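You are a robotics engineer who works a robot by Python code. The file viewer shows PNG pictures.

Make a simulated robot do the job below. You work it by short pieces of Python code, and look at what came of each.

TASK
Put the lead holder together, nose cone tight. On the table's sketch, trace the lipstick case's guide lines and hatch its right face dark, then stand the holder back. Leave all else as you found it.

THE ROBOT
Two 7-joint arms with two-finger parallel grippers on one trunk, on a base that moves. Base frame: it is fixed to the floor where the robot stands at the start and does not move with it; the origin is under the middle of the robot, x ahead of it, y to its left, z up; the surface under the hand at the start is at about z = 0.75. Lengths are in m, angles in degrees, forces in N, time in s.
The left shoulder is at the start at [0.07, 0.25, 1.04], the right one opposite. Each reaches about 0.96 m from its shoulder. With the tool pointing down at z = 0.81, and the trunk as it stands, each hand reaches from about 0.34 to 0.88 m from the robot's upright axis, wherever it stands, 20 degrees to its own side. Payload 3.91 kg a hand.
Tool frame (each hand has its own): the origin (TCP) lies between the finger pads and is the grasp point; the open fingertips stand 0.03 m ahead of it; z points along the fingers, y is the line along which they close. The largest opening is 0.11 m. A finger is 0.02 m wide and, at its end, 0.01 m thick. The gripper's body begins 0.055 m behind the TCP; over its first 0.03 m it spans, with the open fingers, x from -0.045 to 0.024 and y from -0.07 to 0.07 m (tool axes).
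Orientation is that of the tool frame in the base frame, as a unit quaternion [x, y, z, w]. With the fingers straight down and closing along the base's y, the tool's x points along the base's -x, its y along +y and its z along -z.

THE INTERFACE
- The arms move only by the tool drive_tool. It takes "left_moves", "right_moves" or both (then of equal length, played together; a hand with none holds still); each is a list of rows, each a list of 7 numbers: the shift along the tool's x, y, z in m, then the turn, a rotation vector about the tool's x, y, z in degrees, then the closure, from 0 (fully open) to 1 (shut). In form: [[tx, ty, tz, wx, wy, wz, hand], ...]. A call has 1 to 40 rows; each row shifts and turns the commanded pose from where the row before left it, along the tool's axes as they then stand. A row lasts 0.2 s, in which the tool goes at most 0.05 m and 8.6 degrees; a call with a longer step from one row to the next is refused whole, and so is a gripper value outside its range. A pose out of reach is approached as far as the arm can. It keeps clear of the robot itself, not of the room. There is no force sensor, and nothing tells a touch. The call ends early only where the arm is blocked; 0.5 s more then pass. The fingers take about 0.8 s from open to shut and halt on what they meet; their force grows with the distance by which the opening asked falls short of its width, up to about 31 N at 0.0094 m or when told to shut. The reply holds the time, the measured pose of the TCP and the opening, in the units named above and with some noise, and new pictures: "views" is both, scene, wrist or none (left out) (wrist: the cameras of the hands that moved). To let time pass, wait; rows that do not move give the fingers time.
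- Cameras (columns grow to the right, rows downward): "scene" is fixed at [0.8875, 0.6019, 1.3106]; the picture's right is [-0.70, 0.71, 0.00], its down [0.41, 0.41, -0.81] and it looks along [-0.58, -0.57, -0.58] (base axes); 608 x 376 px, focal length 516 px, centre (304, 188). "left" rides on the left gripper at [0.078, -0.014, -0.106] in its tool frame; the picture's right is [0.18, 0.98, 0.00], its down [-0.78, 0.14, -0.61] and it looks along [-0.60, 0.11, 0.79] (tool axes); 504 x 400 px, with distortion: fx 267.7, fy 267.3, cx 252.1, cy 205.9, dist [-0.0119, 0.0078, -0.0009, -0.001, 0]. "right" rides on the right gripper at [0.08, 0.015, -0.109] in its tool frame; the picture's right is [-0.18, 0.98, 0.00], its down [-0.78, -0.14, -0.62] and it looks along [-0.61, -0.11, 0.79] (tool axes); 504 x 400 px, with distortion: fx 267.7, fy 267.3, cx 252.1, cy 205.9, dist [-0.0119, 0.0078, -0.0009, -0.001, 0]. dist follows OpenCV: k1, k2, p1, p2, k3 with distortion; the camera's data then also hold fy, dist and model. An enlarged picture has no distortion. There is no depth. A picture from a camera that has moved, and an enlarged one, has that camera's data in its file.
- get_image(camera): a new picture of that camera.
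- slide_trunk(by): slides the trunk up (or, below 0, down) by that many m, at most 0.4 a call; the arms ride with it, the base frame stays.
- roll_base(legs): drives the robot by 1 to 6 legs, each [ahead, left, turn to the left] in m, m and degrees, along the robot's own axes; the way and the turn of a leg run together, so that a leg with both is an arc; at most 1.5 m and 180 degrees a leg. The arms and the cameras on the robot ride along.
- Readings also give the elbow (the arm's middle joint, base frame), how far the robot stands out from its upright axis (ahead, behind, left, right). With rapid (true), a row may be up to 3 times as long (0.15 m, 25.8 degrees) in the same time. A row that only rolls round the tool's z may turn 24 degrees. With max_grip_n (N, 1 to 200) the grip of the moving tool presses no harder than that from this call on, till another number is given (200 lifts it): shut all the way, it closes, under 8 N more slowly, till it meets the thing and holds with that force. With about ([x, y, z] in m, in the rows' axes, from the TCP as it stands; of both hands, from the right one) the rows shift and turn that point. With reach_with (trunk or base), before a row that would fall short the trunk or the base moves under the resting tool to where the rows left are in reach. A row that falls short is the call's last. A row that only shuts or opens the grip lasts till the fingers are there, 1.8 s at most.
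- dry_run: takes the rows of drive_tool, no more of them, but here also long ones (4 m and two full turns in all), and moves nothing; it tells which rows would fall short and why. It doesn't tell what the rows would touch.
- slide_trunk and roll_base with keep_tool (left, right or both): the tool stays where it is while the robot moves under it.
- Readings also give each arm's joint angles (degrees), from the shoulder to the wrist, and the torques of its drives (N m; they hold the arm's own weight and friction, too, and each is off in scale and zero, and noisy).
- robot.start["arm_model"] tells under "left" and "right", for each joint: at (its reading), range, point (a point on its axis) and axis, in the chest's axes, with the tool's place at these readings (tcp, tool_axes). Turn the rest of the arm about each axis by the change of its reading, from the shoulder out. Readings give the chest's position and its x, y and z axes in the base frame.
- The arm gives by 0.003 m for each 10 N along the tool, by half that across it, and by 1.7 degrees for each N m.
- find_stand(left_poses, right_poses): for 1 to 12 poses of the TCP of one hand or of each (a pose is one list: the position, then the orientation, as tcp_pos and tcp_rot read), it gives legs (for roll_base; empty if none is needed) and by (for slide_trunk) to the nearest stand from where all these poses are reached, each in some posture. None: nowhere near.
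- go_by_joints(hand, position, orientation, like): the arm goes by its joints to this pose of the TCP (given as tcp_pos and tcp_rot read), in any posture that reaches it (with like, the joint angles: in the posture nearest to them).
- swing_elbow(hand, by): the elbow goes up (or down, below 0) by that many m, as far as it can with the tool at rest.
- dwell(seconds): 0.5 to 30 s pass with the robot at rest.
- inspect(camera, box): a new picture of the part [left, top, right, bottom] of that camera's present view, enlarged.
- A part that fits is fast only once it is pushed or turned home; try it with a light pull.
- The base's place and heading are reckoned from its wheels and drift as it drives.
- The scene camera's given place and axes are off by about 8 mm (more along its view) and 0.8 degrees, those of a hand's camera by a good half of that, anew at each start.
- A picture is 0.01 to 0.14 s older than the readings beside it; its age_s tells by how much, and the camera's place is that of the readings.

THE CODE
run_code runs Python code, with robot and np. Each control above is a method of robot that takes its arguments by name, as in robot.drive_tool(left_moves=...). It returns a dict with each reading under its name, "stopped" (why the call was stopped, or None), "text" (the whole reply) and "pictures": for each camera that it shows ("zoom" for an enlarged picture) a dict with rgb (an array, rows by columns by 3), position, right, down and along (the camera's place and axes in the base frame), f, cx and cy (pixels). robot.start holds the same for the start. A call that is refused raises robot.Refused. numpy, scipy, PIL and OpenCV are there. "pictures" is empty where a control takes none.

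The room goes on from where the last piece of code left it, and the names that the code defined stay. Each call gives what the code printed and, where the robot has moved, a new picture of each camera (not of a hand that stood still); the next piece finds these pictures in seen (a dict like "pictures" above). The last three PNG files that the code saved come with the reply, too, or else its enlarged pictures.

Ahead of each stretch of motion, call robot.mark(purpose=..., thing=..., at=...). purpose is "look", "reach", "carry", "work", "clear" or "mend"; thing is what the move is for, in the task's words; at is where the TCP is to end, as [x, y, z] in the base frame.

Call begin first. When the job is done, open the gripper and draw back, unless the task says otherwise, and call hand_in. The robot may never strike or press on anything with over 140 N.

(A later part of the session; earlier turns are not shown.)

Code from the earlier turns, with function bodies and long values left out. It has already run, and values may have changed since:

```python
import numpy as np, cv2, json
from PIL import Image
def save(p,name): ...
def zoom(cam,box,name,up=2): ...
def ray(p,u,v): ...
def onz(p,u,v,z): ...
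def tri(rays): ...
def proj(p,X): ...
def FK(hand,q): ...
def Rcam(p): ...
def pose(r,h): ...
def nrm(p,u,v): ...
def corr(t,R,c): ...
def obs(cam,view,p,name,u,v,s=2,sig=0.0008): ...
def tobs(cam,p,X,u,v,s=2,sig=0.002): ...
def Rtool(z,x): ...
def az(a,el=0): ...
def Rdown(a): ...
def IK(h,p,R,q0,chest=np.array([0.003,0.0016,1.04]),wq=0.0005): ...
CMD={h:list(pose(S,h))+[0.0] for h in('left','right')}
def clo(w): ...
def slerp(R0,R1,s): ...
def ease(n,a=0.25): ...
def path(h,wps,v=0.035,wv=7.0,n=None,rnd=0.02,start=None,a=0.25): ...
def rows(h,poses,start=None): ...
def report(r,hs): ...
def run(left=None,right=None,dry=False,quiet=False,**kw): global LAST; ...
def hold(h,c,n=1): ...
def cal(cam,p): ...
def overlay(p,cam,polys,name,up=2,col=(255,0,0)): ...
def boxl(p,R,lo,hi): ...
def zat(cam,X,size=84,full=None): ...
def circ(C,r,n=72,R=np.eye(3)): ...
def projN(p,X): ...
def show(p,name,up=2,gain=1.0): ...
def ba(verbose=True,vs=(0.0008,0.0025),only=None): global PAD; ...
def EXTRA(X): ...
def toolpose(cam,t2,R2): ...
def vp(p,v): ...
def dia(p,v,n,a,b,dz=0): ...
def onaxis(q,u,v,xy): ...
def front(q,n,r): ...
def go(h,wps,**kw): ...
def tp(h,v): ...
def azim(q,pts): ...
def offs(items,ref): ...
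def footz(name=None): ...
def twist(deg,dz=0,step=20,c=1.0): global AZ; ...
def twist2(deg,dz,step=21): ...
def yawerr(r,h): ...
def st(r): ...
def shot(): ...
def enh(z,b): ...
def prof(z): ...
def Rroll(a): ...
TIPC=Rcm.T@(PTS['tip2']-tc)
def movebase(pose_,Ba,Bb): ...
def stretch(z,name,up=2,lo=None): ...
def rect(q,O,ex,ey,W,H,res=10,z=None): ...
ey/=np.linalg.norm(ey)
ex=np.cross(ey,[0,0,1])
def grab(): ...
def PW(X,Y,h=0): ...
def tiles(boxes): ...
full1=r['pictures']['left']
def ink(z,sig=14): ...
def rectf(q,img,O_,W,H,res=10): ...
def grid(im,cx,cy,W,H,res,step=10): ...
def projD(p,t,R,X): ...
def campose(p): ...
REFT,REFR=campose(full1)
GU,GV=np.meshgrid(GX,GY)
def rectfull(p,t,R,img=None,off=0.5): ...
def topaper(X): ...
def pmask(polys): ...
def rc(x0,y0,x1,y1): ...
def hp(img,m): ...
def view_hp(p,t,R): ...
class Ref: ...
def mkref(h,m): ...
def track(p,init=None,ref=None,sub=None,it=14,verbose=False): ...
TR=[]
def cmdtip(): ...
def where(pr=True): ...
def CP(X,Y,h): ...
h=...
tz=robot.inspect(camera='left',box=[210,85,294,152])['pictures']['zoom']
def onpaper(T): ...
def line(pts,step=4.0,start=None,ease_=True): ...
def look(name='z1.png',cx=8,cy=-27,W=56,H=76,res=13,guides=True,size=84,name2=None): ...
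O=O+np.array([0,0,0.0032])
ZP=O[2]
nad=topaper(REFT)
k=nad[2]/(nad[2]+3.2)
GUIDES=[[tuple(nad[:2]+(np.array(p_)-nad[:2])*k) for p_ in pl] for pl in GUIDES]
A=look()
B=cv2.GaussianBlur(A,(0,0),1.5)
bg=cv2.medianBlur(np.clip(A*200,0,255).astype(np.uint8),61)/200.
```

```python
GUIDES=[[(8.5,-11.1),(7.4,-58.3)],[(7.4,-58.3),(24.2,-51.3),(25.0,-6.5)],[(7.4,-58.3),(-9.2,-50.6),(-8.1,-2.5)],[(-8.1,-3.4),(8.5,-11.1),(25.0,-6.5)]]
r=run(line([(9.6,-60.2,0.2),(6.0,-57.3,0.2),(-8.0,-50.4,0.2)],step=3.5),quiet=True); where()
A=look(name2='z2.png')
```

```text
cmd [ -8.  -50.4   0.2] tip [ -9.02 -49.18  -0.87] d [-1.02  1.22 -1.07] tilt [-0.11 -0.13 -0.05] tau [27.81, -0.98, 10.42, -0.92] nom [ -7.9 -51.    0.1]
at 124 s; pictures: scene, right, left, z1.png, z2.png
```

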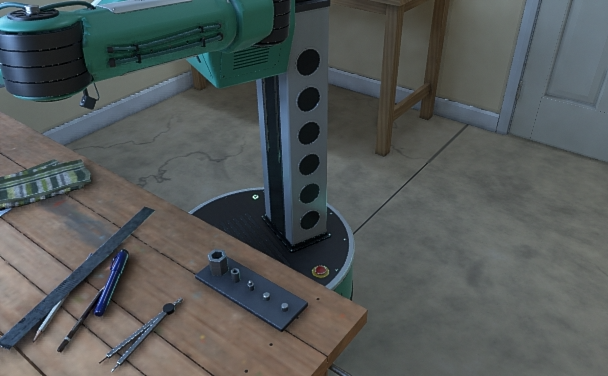

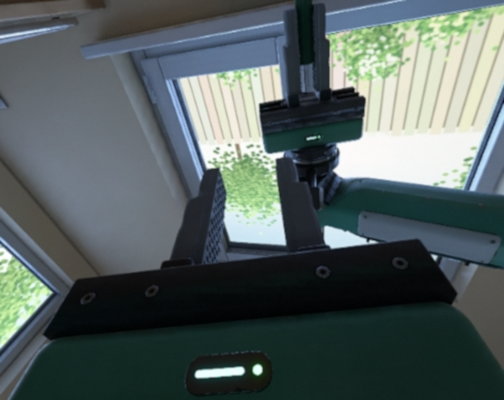

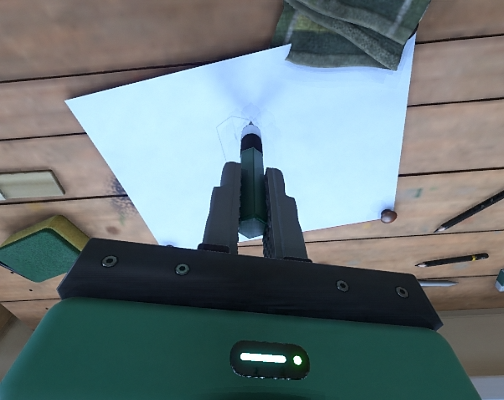

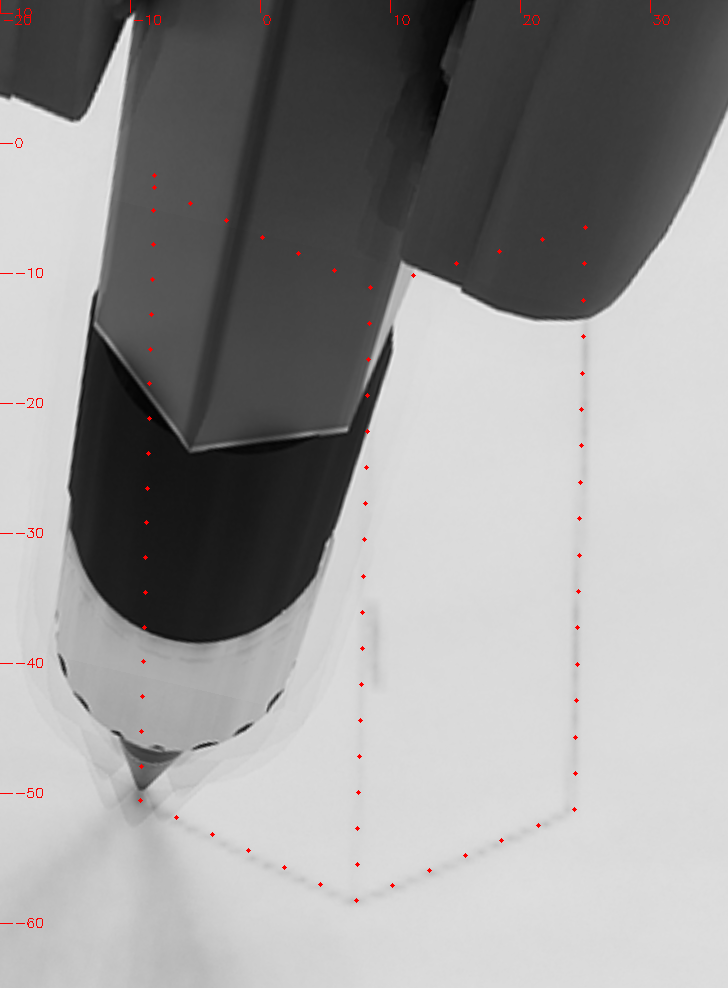

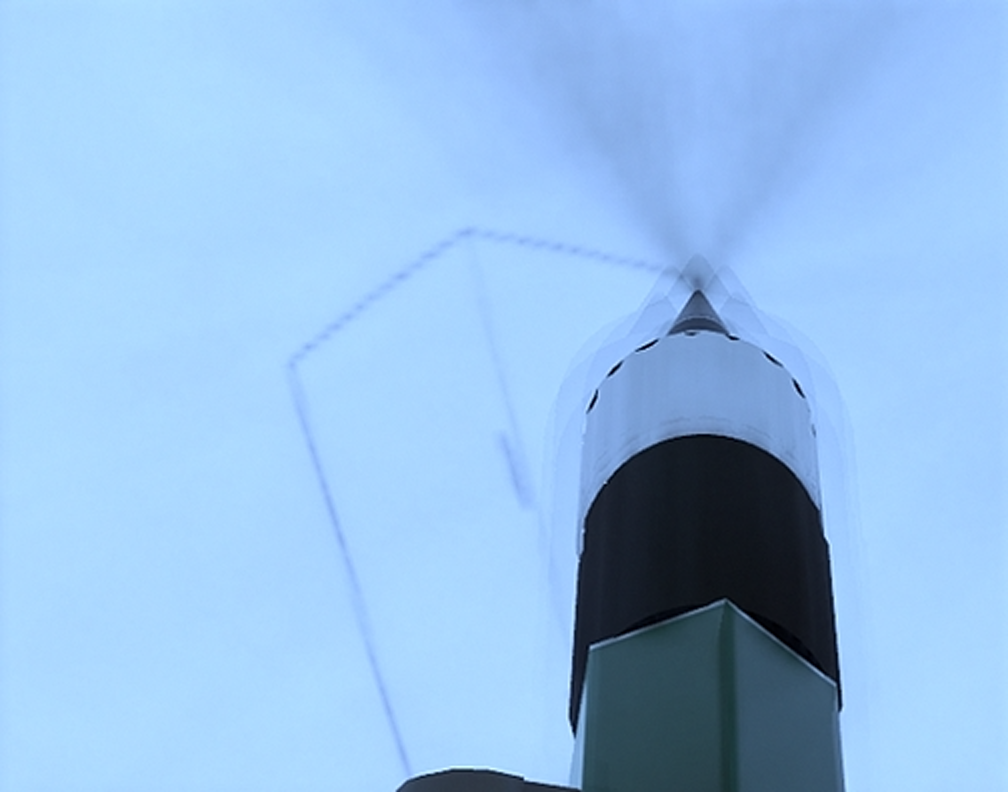

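```python
r=run([CP(-8.1,-51.2,-0.8)],quiet=True); where()
r=run([CP(-8.1,-51.4,-1.6)],quiet=True); where()
tz=robot.inspect(camera='left',box=[210,85,294,152])['pictures']['zoom']; show(tz,'z3.png')
```

```text
cmd [ -8.1 -51.2  -0.8] tip [ -8.98 -49.38  -1.47] d [-0.88  1.82 -0.67] tilt [-0.11 -0.2  -0.06] tau [26.94, -0.49, 9.45, -0.56] nom [ -9.1 -51.   -0.8]
cmd [ -8.1 -51.4  -1.6] tip [ -8.58 -49.62  -1.5 ] d [-0.48  1.78  0.1 ] tilt [-0.06 -0.21 -0.06] tau [24.62, 0.0, 8.86, 0.01] nom [ -7.8 -50.9  -0.4]
at 125 s; pictures: scene, right, z3.png
```

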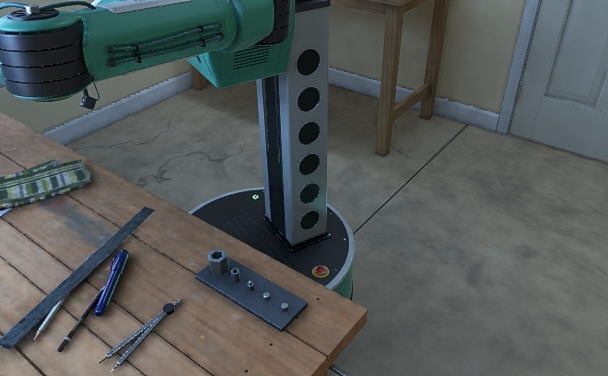

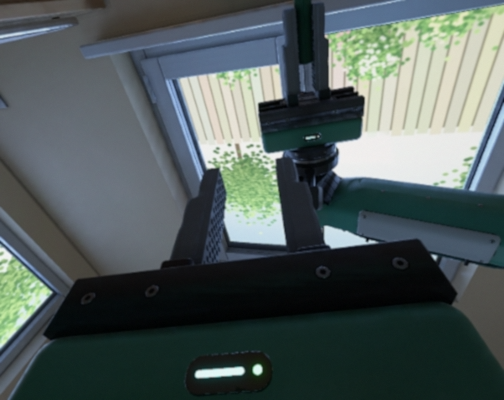

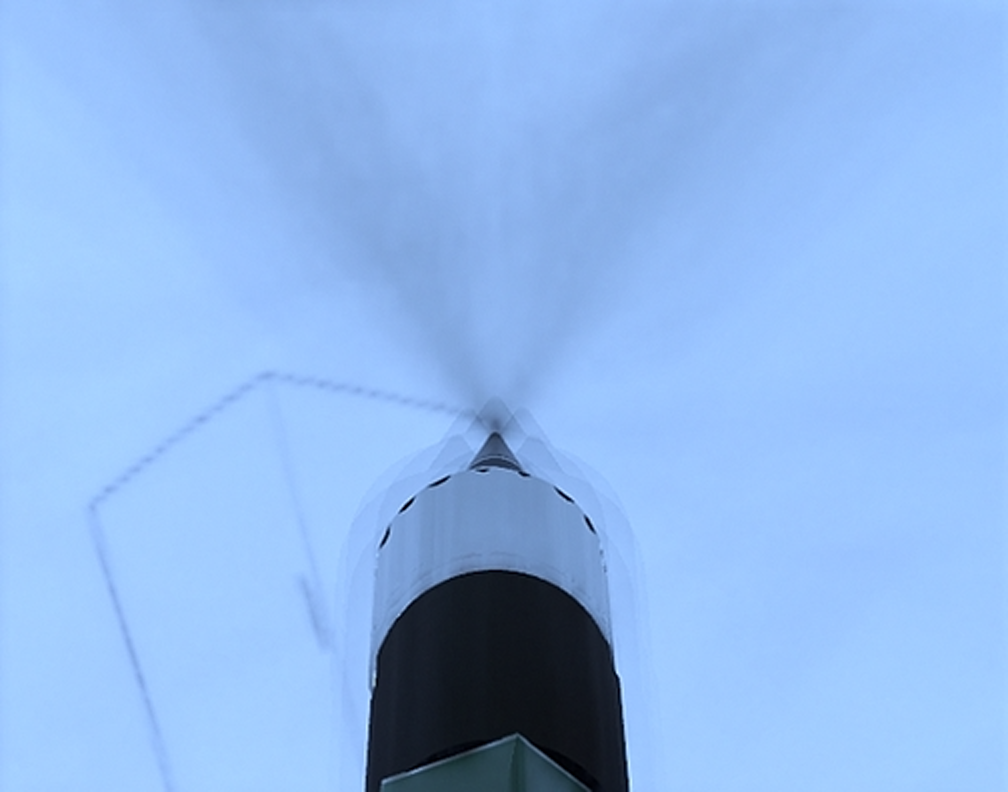

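```python
r=run(line([(-8.2,-48,-1.6),(-7.6,-34,-1.6)],step=3.5),quiet=True); where()
A=look(name2='z2.png')
```

```text
cmd [ -7.6 -34.   -1.6] tip [ -8.14 -35.39  -1.32] d [-0.54 -1.39  0.28] tilt [-0.18  0.53 -0.07] tau [25.27, 0.18, 8.22, -1.1] nom [ -7.8 -35.4  -0.5]
at 127 s; pictures: scene, right, left, z1.png, z2.png
```

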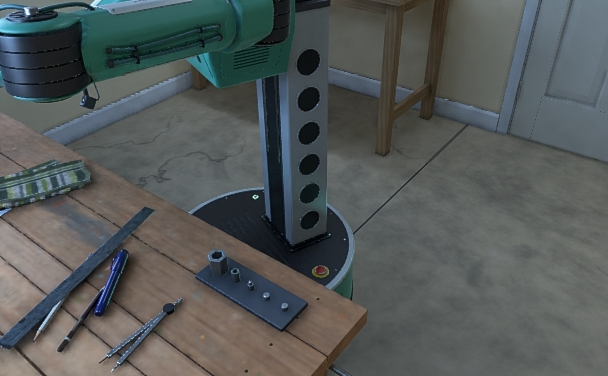

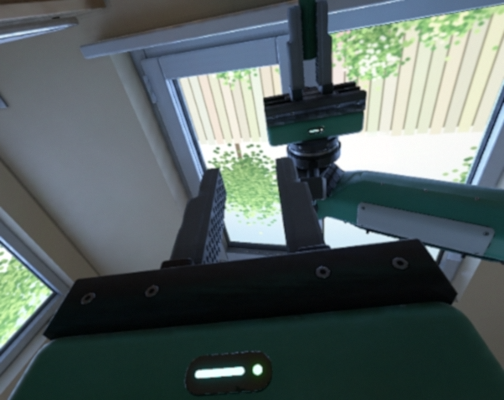

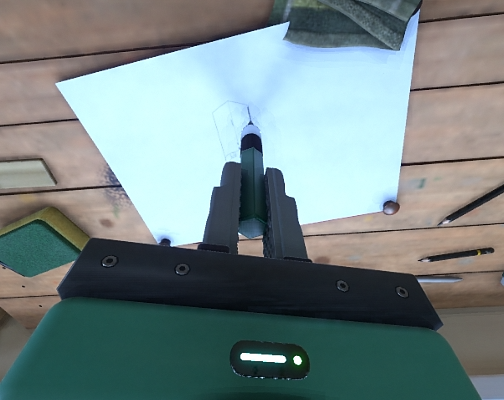

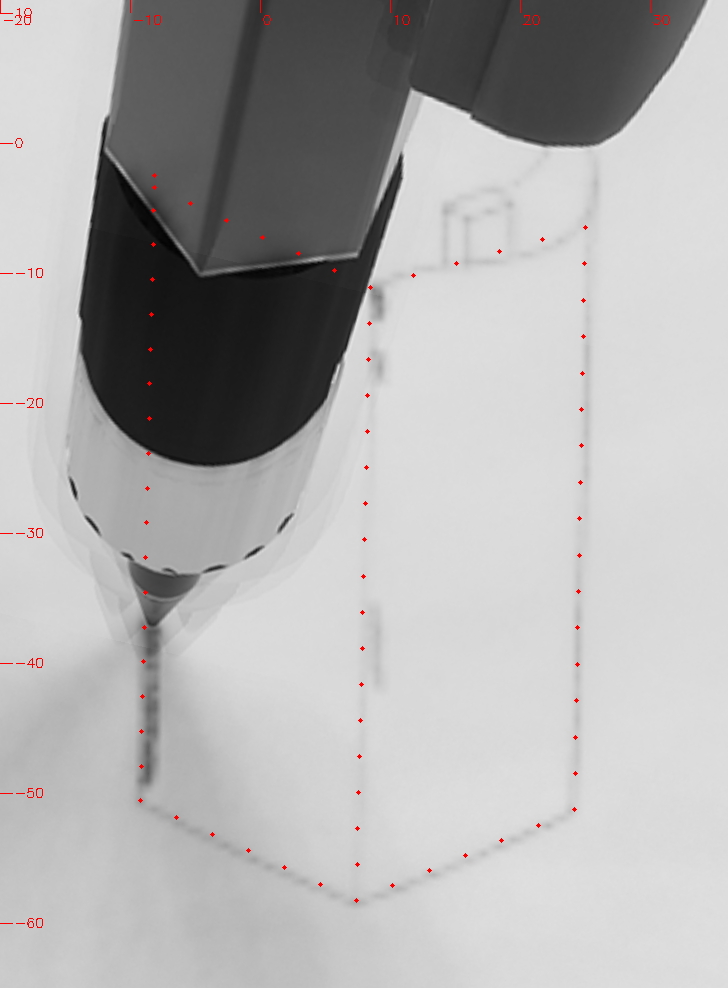

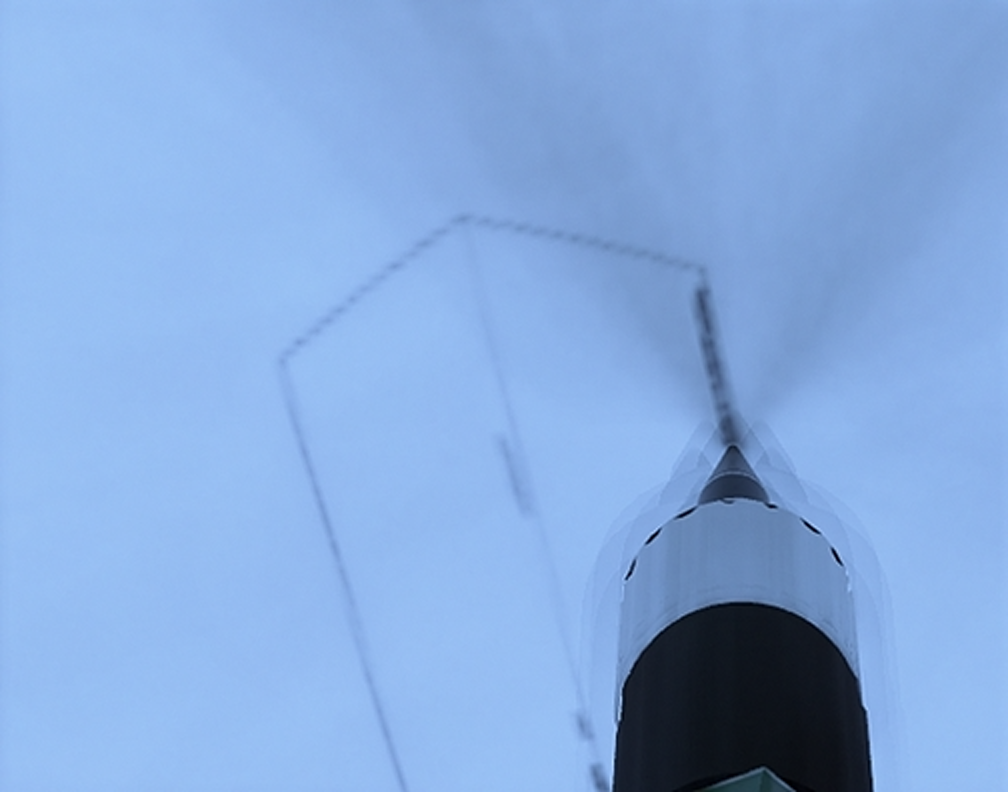

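```python
r=run(line([(-8.3,-30,-1.6),(-8.0,-18,-1.6),(-7.5,0.3,-1.6)],step=4.0),quiet=True); where()
A=look(name2='z2.png',cy=-22)
def enhance(A,name,cx=8,cy=-22,W=56,H=76,res=13,gain=1500):
    B=cv2.GaussianBlur(A,(0,0),1.5); bg=cv2.medianBlur(np.clip(A*200,0,255).astype(np.uint8),71)/200.
    Image.fromarray(grid(np.clip(230+(B/np.maximum(bg,.1)-1)*gain,0,255).astype(np.uint8),cx,cy,W,H,res,5)).save(name)
enhance(A,'z2.png')
```

```text
cmd [-7.5  0.3 -1.6] tip [-8.19 -2.45 -1.41] d [-0.69 -2.75  0.19] tilt [-0.24  0.52 -0.07] tau [26.12, 0.62, 7.45, -0.69] nom [-7.6 -1.7 -1. ]
at 129 s; pictures: scene, left, z1.png, z2.png
```

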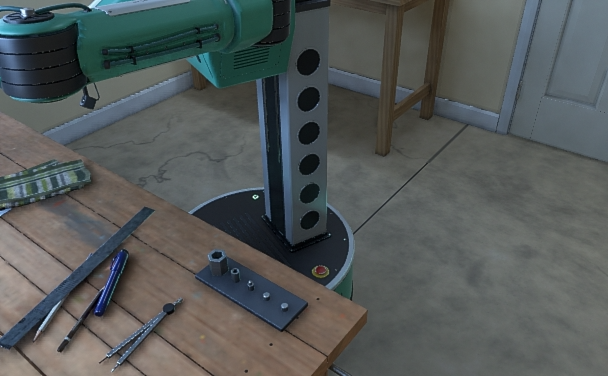

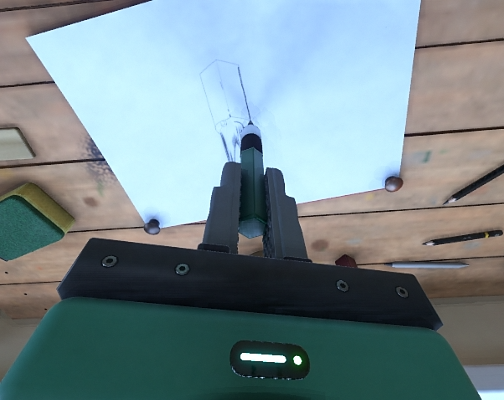

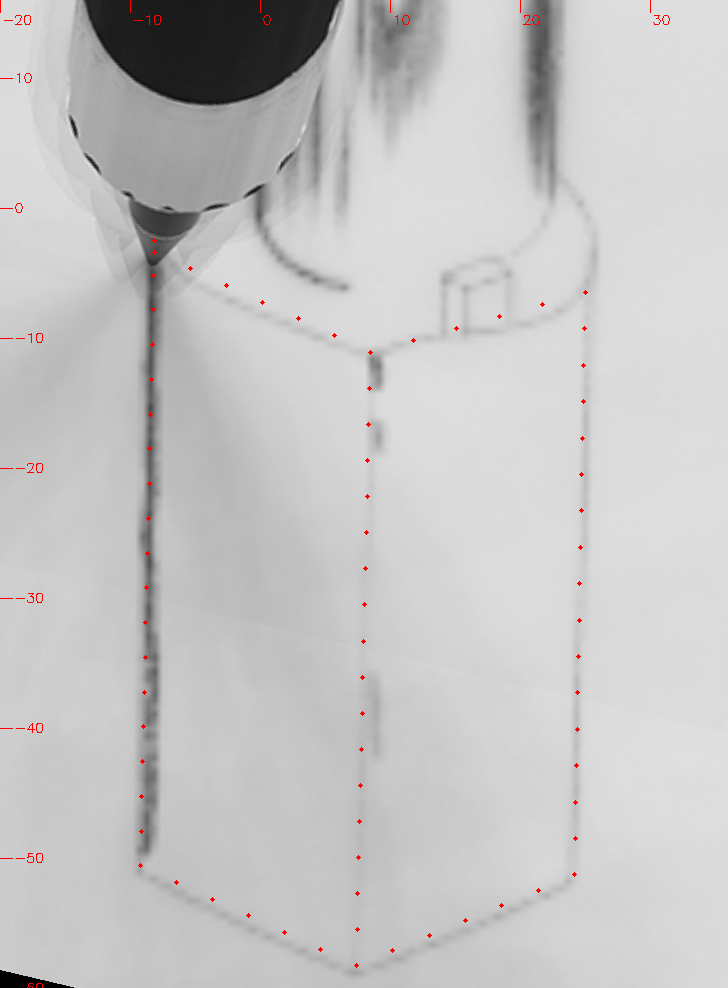

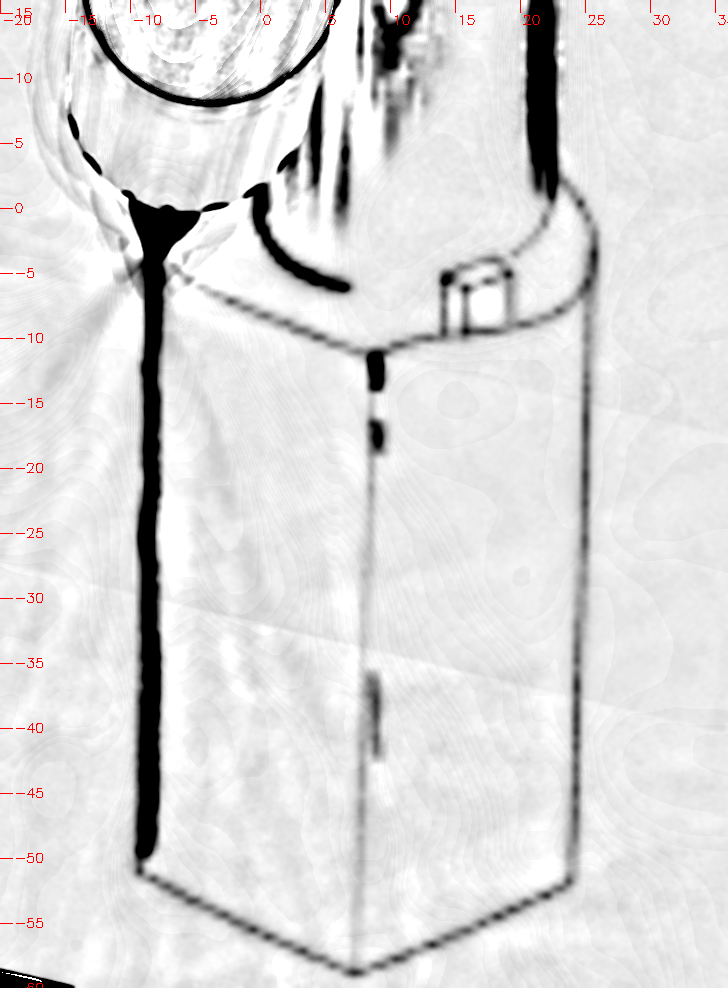

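```python
G_R=[(24.1,-51.8),(24.5,-34.8),(25.1,-16.3),(25.2,-8.6),(25.5,-5.2),(25.8,-2.5),(24.8,0.2),(23.2,2.1)]
G_TR=[(8.5,-11.2),(11.9,-10.2),(15.8,-9.5),(19.2,-9.2),(22.7,-8.0),(25,-6.3),(25.6,-4.8)]
G_TL=[(-8.2,-3.0),(-6.5,-4.9),(-4.2,-6.3),(6.9,-10.9),(8.5,-11.2)]
G_M=[(8.6,-11.2),(8.15,-27.8),(7.85,-42.5),(7.4,-58.8)]
G_B=[(-9.3,-51.2),(7.4,-58.8),(24.1,-51.8)]
G_L=[(-9.3,-51.2),(-8.2,-3),(-8.1,-0.5),(-6.2,2.0),(-2.7,2.9)]
GUIDES=[G_R,G_TR,G_TL,G_M,G_B,G_L]
AREF=A.copy()
r=run([CP(-7.4,2.0,-1.6),CP(-7.0,3.4,-1.6),CP(-5.0,4.2,-1.6),CP(-2.5,4.3,-1.6),CP(0.3,4.1,-1.6)],quiet=True); where()
A=look(name2='z2.png',cy=-22)
```

```text
cmd [ 0.3  4.1 -1.6] tip [-3.23  4.11 -1.39] d [-3.53  0.01  0.21] tilt [0.34 0.32 0.05] tau [26.86, -1.56, 8.35, 0.11] nom [-2.   2.5 -0.1]
at 131 s; pictures: scene, right, left, z1.png, z2.png
```

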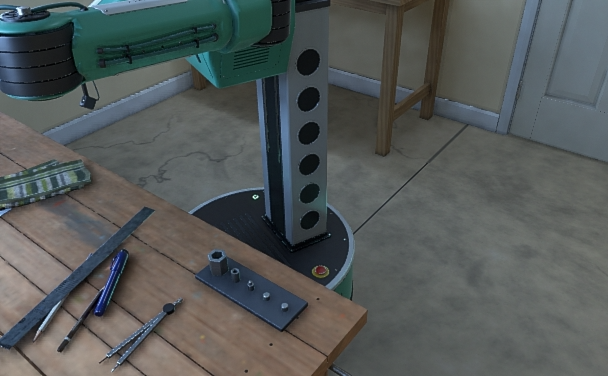

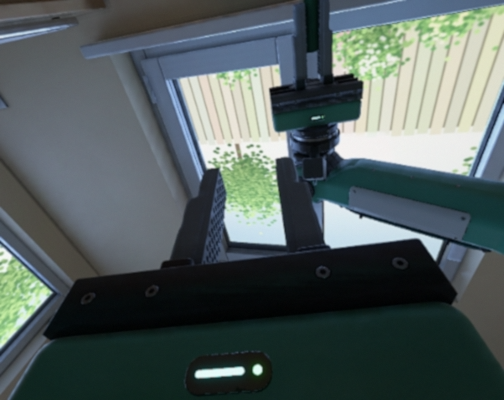

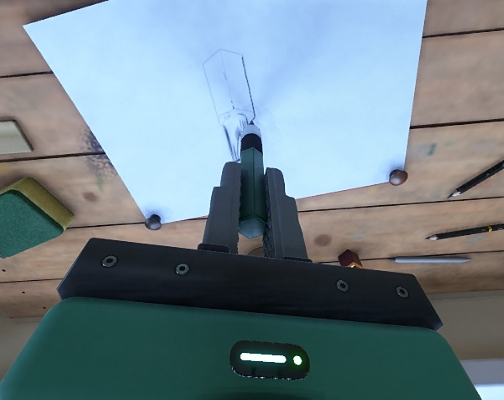

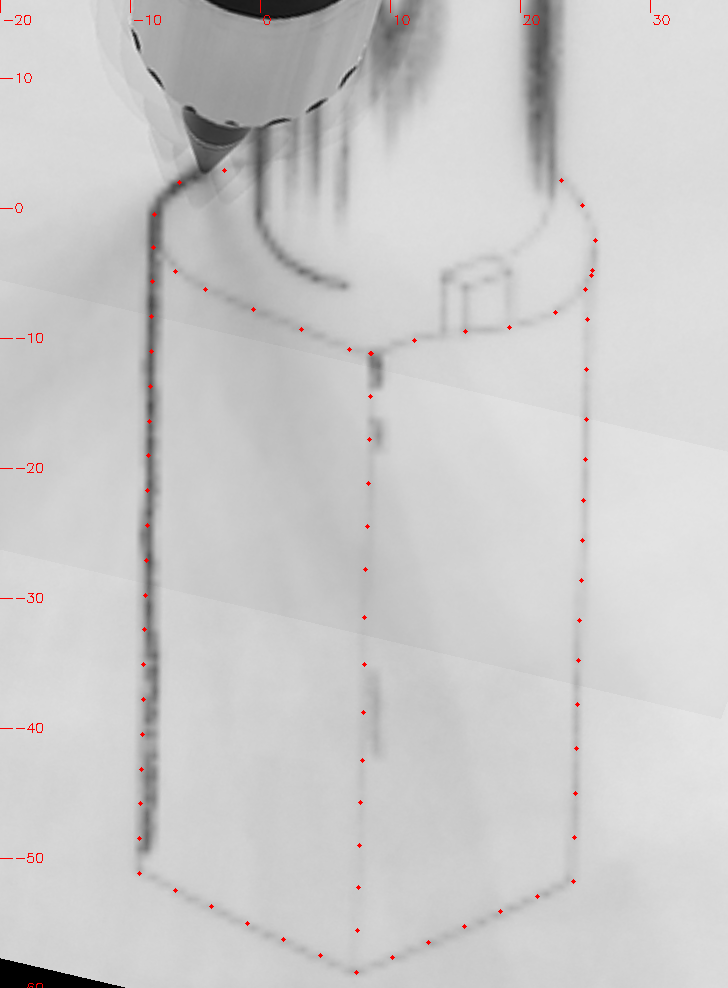

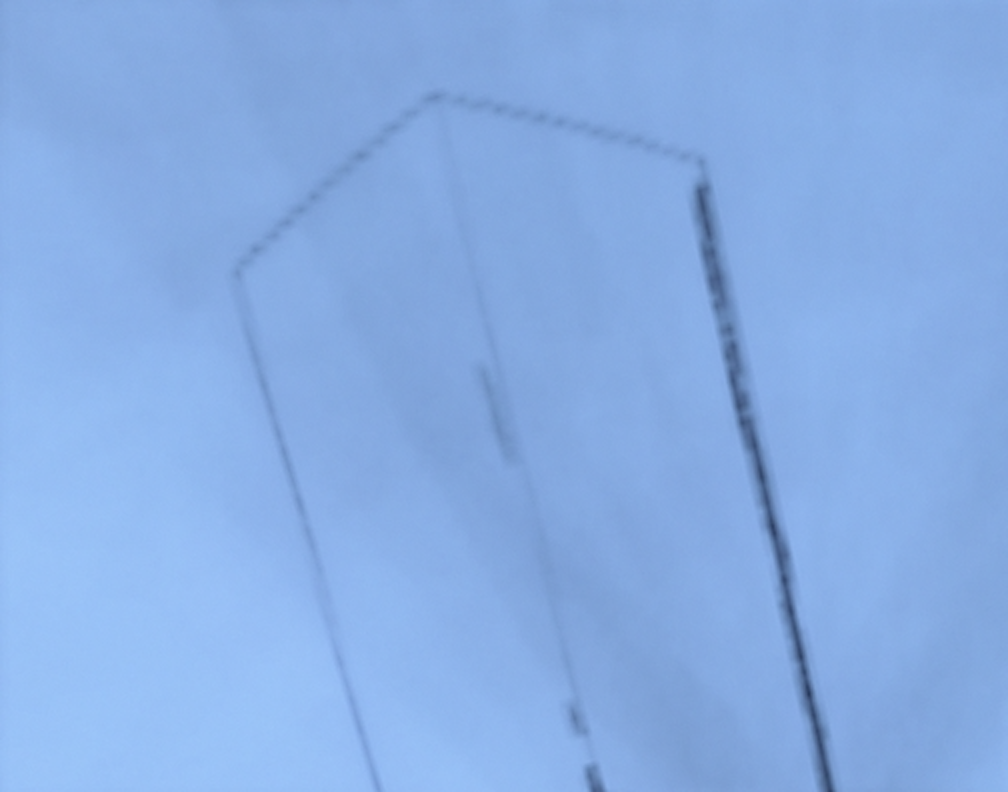

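```python
OFF=np.array([-1.3,0.0]); DL=3.4; HP=-1.6
def stroke(P_,h=None,step=3.5,d=None,off=None,first=True):
    h=HP if h is None else h; d=DL if d is None else d; off=OFF if off is None else np.array(off)
    P_=np.array(P_,float); out=[]; Tp=None
    for a_,b_ in zip(P_[:-1],P_[1:]):
        L=np.linalg.norm(b_-a_); T=(b_-a_)/L
        if Tp is not None:
            ang=np.arctan2(Tp[0]*T[1]-Tp[1]*T[0],Tp@T)
            if abs(ang)>np.radians(40): out.append(a_+d*T-off)
        elif first: out.append(a_+0.7*d*T-off)
        n=max(1,int(np.ceil(L/step-1e-6)))
        out+=[a_+T*L*k/n+d*T-off for k in range(1,n+1)]; Tp=T
    return [CP(c[0],c[1],h) for c in out]
def hop(P0,hh=3.0,offu=(-1.6,0.3),back=None):
    c=cmdtip(); t=np.array(P0)-np.array(offu); c2=c[:2] if back is None else c[:2]+np.array(back)
    out=[CP(c2[0],c2[1],0.5),CP(c2[0],c2[1],hh)]
    n=max(1,int(np.ceil(np.linalg.norm(t-c2)/14)))
    out+=[CP(*(c2+(t-c2)*k/n),hh) for k in range(1,n+1)]
    return out+[CP(t[0],t[1],1.0),CP(t[0],t[1],-0.6)]
ps=hop((-8.1,-3.0))+stroke([(-8.1,-3.0),(-6.5,-4.9),(-4.2,-6.3),(7.5,-11.1)])
r=run(ps,quiet=True); where()
A=look(cy=-22)
```

```text
cmd [ 11.95 -12.39  -1.6 ] tip [  9.69 -10.67  -1.27] d [-2.25  1.72  0.33] tilt [ 0.24 -0.08 -0.03] tau [27.45, -1.37, 9.03, 0.03] nom [  9.2 -10.5   0.1]
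at 133 s; pictures: scene, left, z1.png
```

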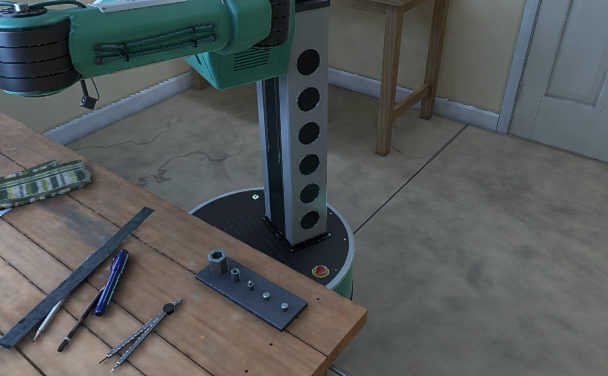

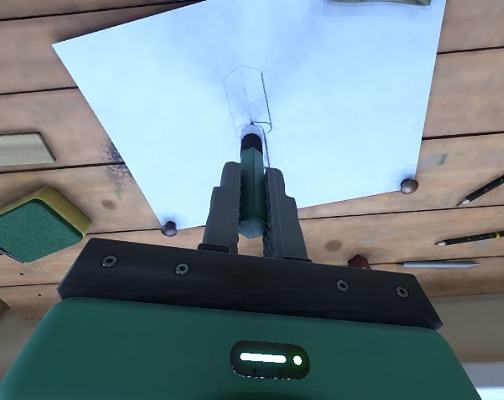

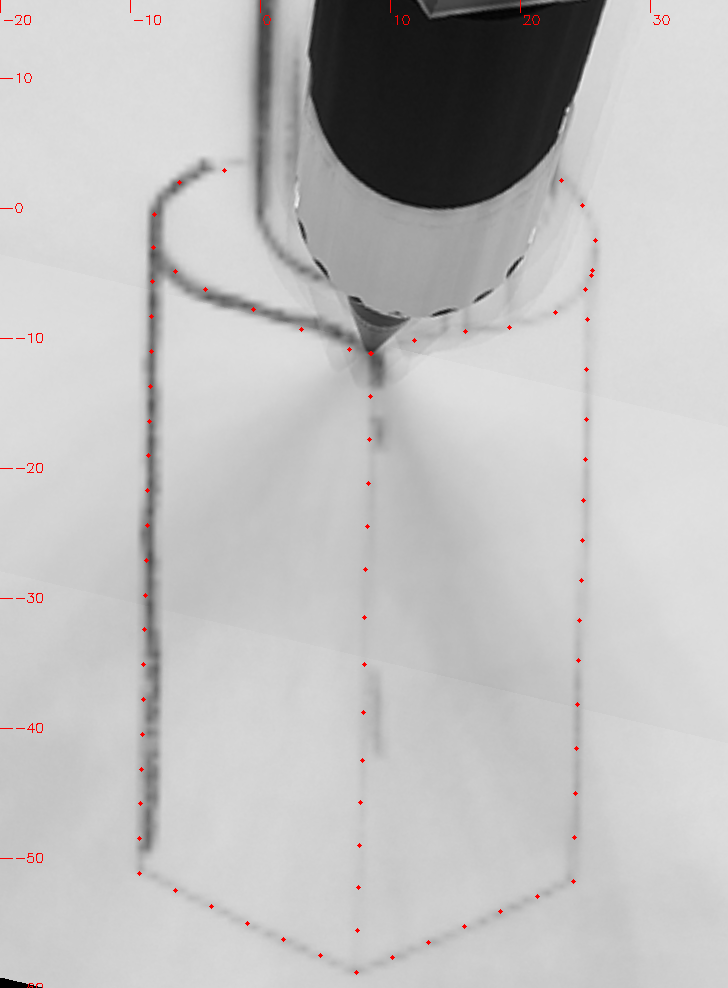

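```python
OFF=np.array([-0.9,0.3]); DL=3.2
ps=stroke([(8.5,-11.1),(11.9,-10.2),(15.8,-9.5),(19.2,-9.2),(22.7,-8.0),(24.9,-6.3),(25.6,-4.4),(25.7,-2.3),(24.8,0.2),(23.0,2.3)],first=True)
r=run(ps,quiet=True); where()
A=look(cy=-22)
```

```text
cmd [21.82  4.43 -1.6 ] tip [23.15  3.2  -1.17] d [ 1.33 -1.23  0.43] tilt [-0.65  0.22 -0.06] tau [26.71, 1.22, 6.83, -1.27] nom [24.8  4.5 -0.7]
at 136 s; pictures: scene, right, left, z1.png
```

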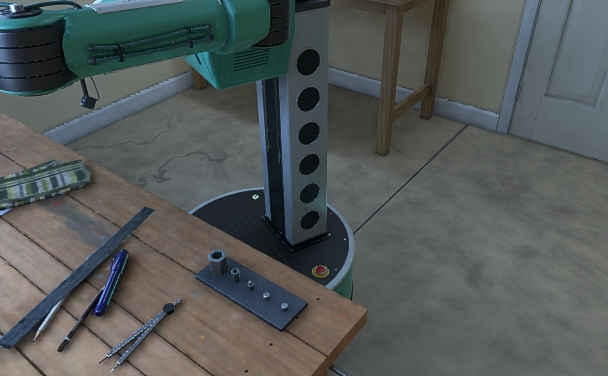

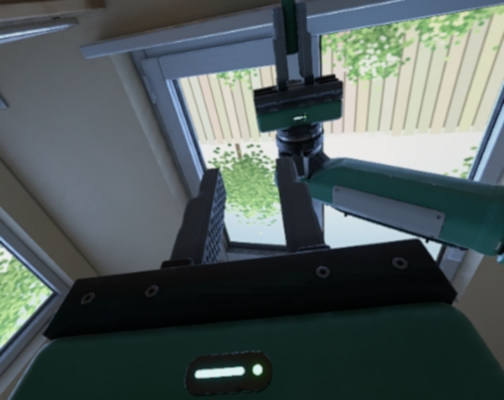

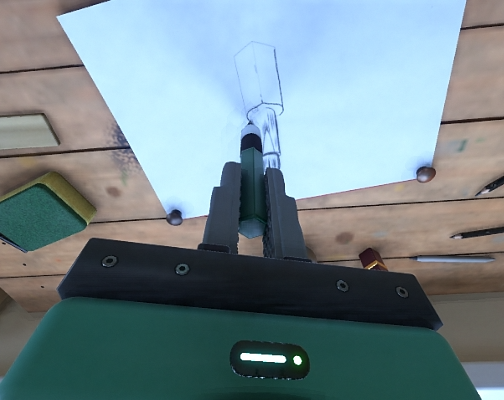

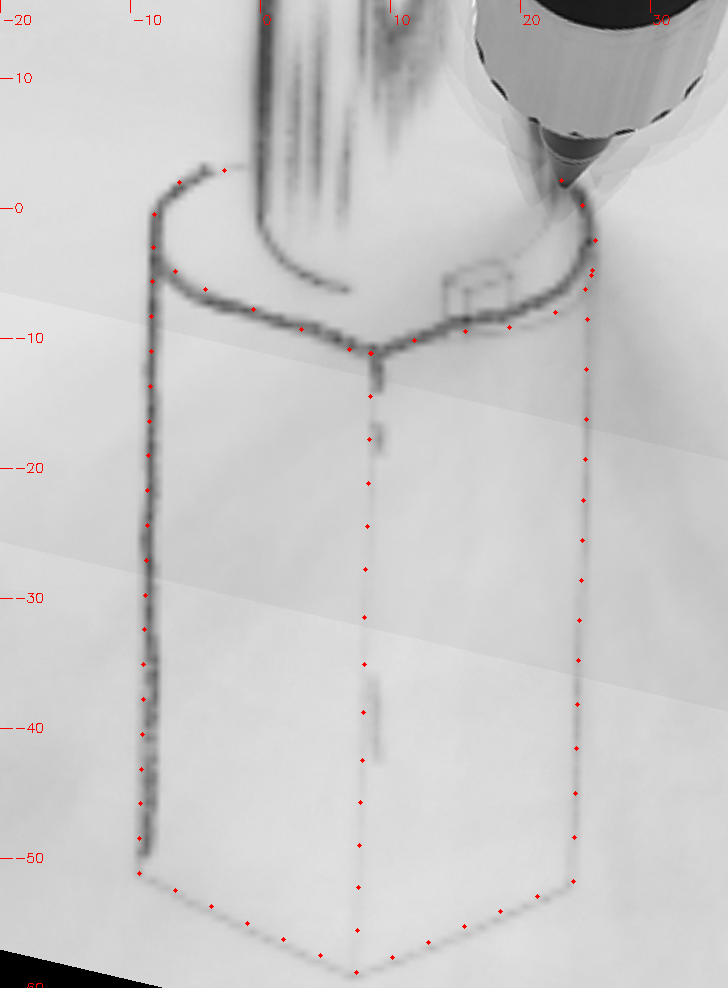

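```python
OFF=np.array([-0.9,0.4]); DL=3.0
ps=stroke([(23.2,1.6),(22.6,0.0),(21.5,-1.9),(19.4,-3.9),(17.5,-4.2),(14.2,-5.3),(14.2,-8.6)],step=2.5)
r=run(ps,quiet=True); where()
A=look(cy=-22)
```

```text
cmd [ 15.1 -12.   -1.6] tip [14.37 -8.14 -1.14] d [-0.73  3.86  0.46] tilt [-0.09 -0.64  0.02] tau [24.92, -0.5, 8.51, 0.59] nom [13.8 -8.6  0.2]
at 139 s; pictures: scene, right, left, z1.png
```

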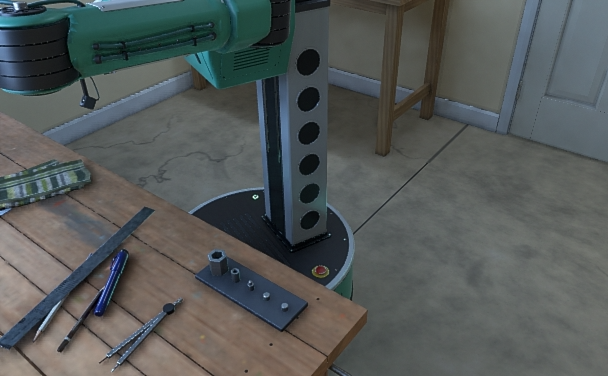

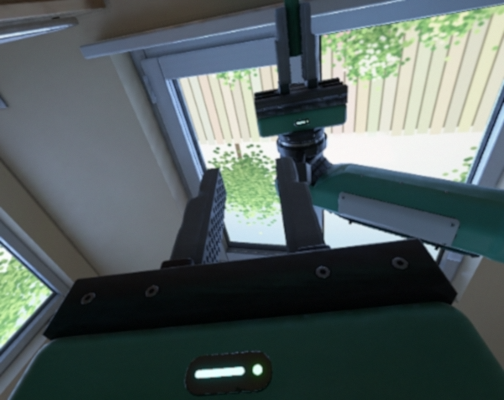

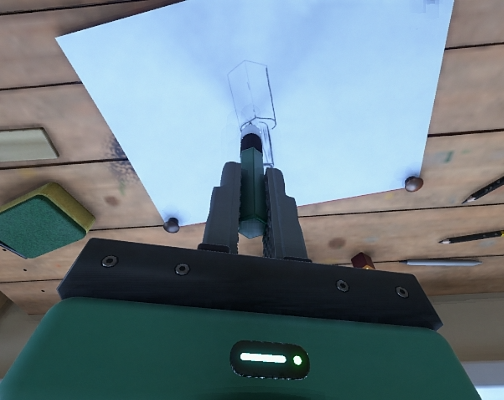

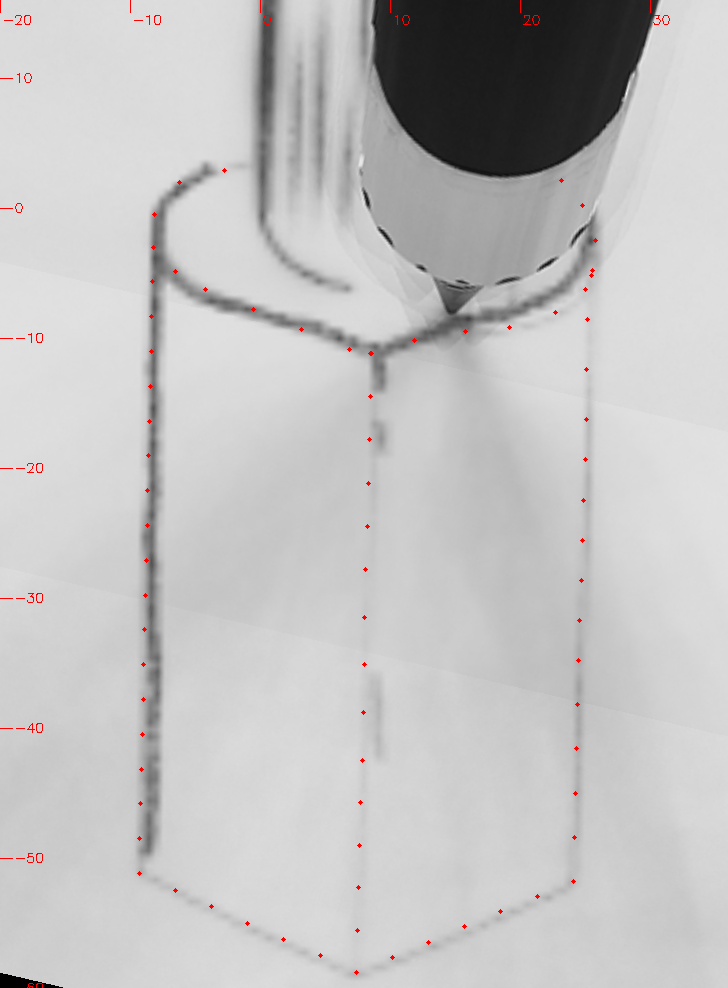

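```python
OFF=np.array([-0.8,0.3]); DL=3.6
def seq(*parts):
    """chain hop/stroke builders, each seeing the end of the one before"""
    keep=list(CMD['left']); out=[]
    for f in parts:
        out+=f(); CMD['left']=list(out[-1])
    CMD['left']=keep; return out
ps=seq(lambda:hop((19.2,-4.5),hh=2.5,offu=(-1.5,-0.1),back=(0,1.5)),lambda:stroke([(19.2,-4.5),(19.2,-8.5)],step=2.5),
       lambda:hop((25.5,-4.5),hh=2.5,offu=(-1.5,-0.1),back=(0,1.5)),lambda:stroke([(25.4,-4.5),(25.2,-8.6),(25.1,-16.3),(24.5,-34.8),(24.1,-51.3)],step=4))
r=run(ps,quiet=True); where()
A=look(cy=-22)
```

```text
cmd [ 24.81 -55.2   -1.6 ] tip [ 23.49 -51.07  -1.07] d [-1.32  4.13  0.53] tilt [ 0.11 -0.52  0.04] tau [24.98, -1.11, 8.57, 0.32] nom [ 24.1 -51.8  -0.5]
at 145 s; pictures: scene, right, left, z1.png
```

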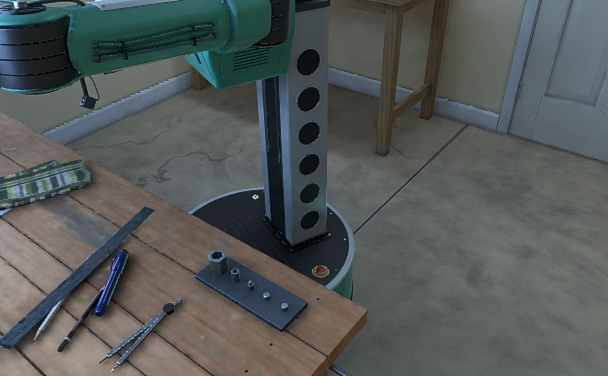

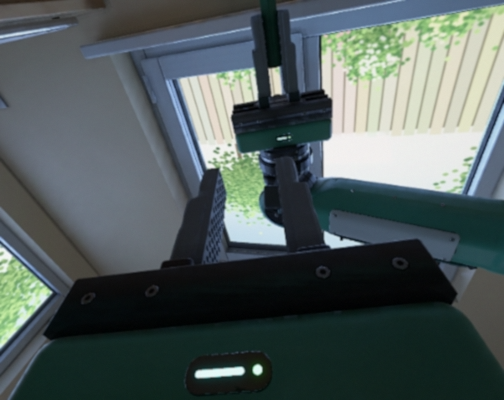

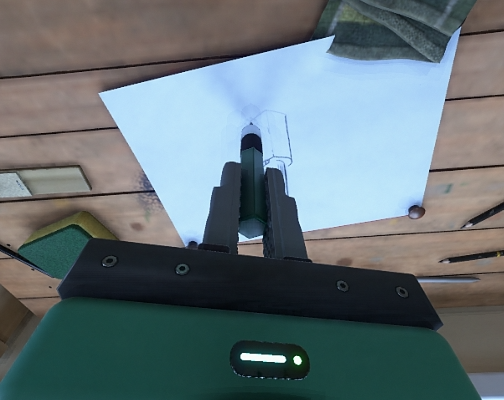

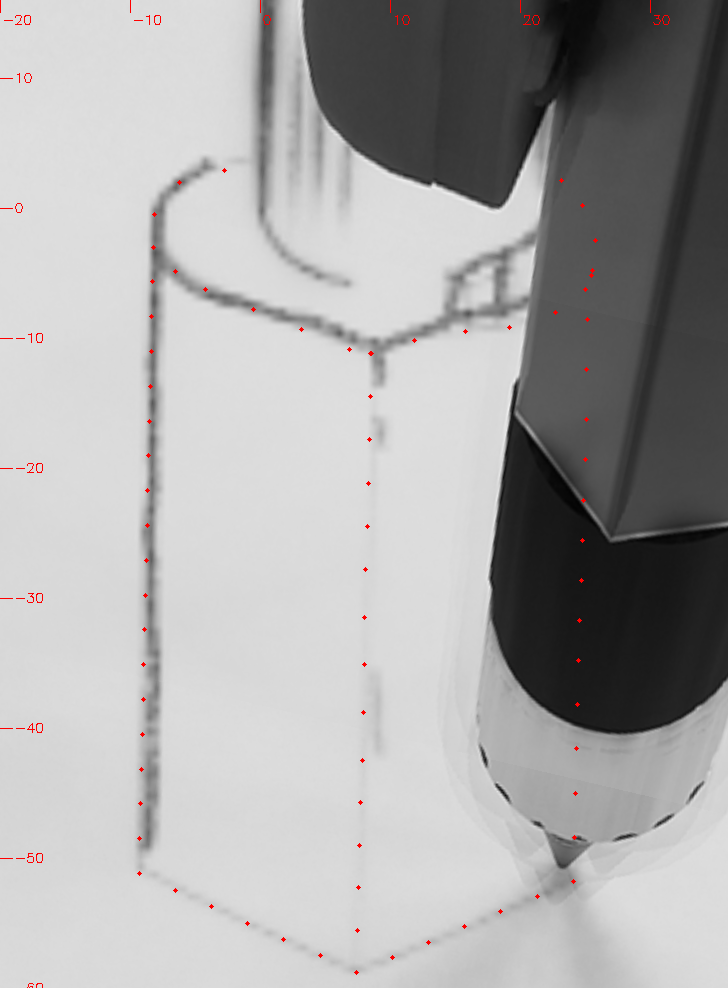

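```python
OFF=np.array([-0.9,0.5]); DL=3.4
ps=[CP(25.2,-56.0,HP)]+stroke([(23.8,-51.9),(7.6,-58.7)])
r=run(ps,quiet=True); where()
A=look(cy=-26)
```

```text
cmd [  5.36 -60.52  -1.6 ] tip [  6.74 -57.56  -1.27] d [1.38 2.95 0.33] tilt [-0.41 -0.46  0.06] tau [24.91, 0.2, 8.26, 0.89] nom [  7.5 -57.2  -0.8]
at 147 s; pictures: scene, right, left, z1.png
```

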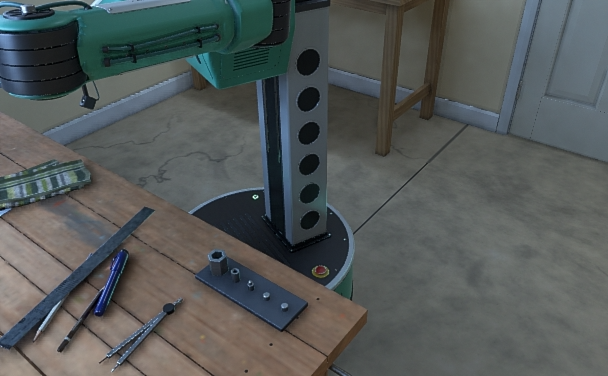

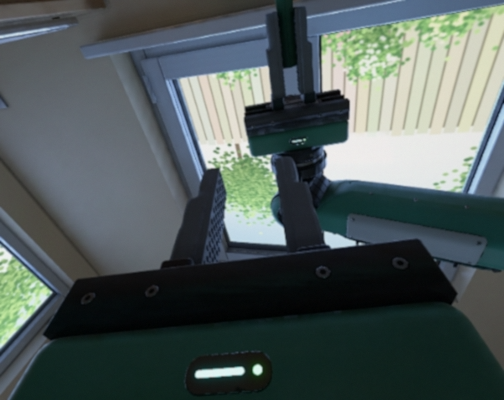

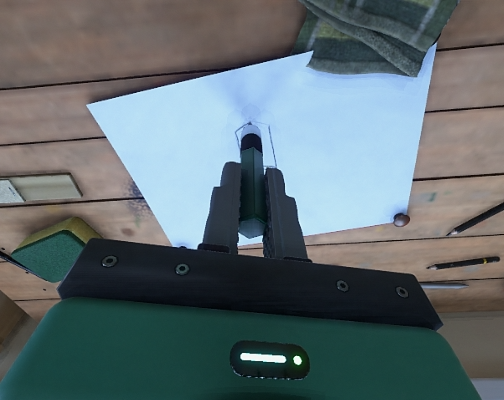

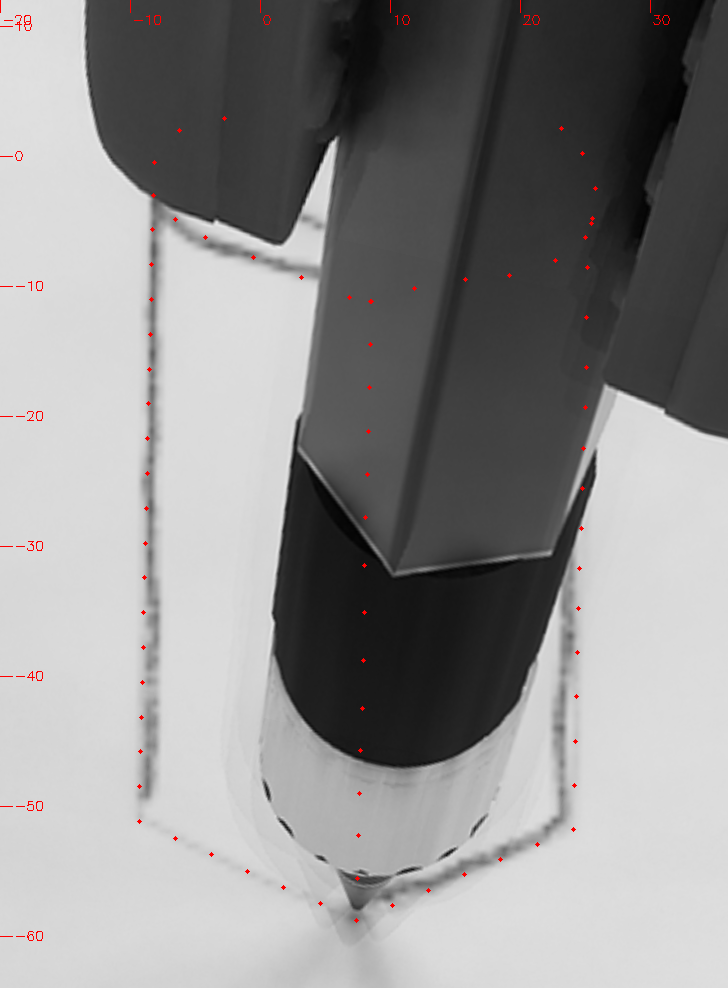

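```python
import inspect as _i
where(); A=look(cy=-27,name2='z2.png')
print(GUIDES)
```

```text
cmd [  5.36 -60.52  -1.6 ] tip [  6.74 -57.57  -1.26] d [1.38 2.95 0.34] tilt [-0.41 -0.46  0.06] tau [24.91, 0.2, 8.26, 0.89] nom [  7.5 -57.2  -0.8]
[[(24.1, -51.8), (24.5, -34.8), (25.1, -16.3), (25.2, -8.6), (25.5, -5.2), (25.8, -2.5), (24.8, 0.2), (23.2, 2.1)], [(8.5, -11.2), (11.9, -10.2), (15.8, -9.5), (19.2, -9.2), (22.7, -8.0), (25, -6.3), (25.6, -4.8)], [(-8.2, -3.0), (-6.5, -4.9), (-4.2, -6.3), (6.9, -10.9), (8.5, -11.2)], [(8.6, -11.2), (8.15, -27.8), (7.85, -42.5), (7.4, -58.8)], [(-9.3, -51.2), (7.4, -58.8), (24.1, -51.8)], [(-9.3, -51.2), (-8.2, -3), (-8.1, -0.5), (-6.2, 2.0), (-2.7, 2.9)]]
at 147 s; pictures: z1.png, z2.png
```

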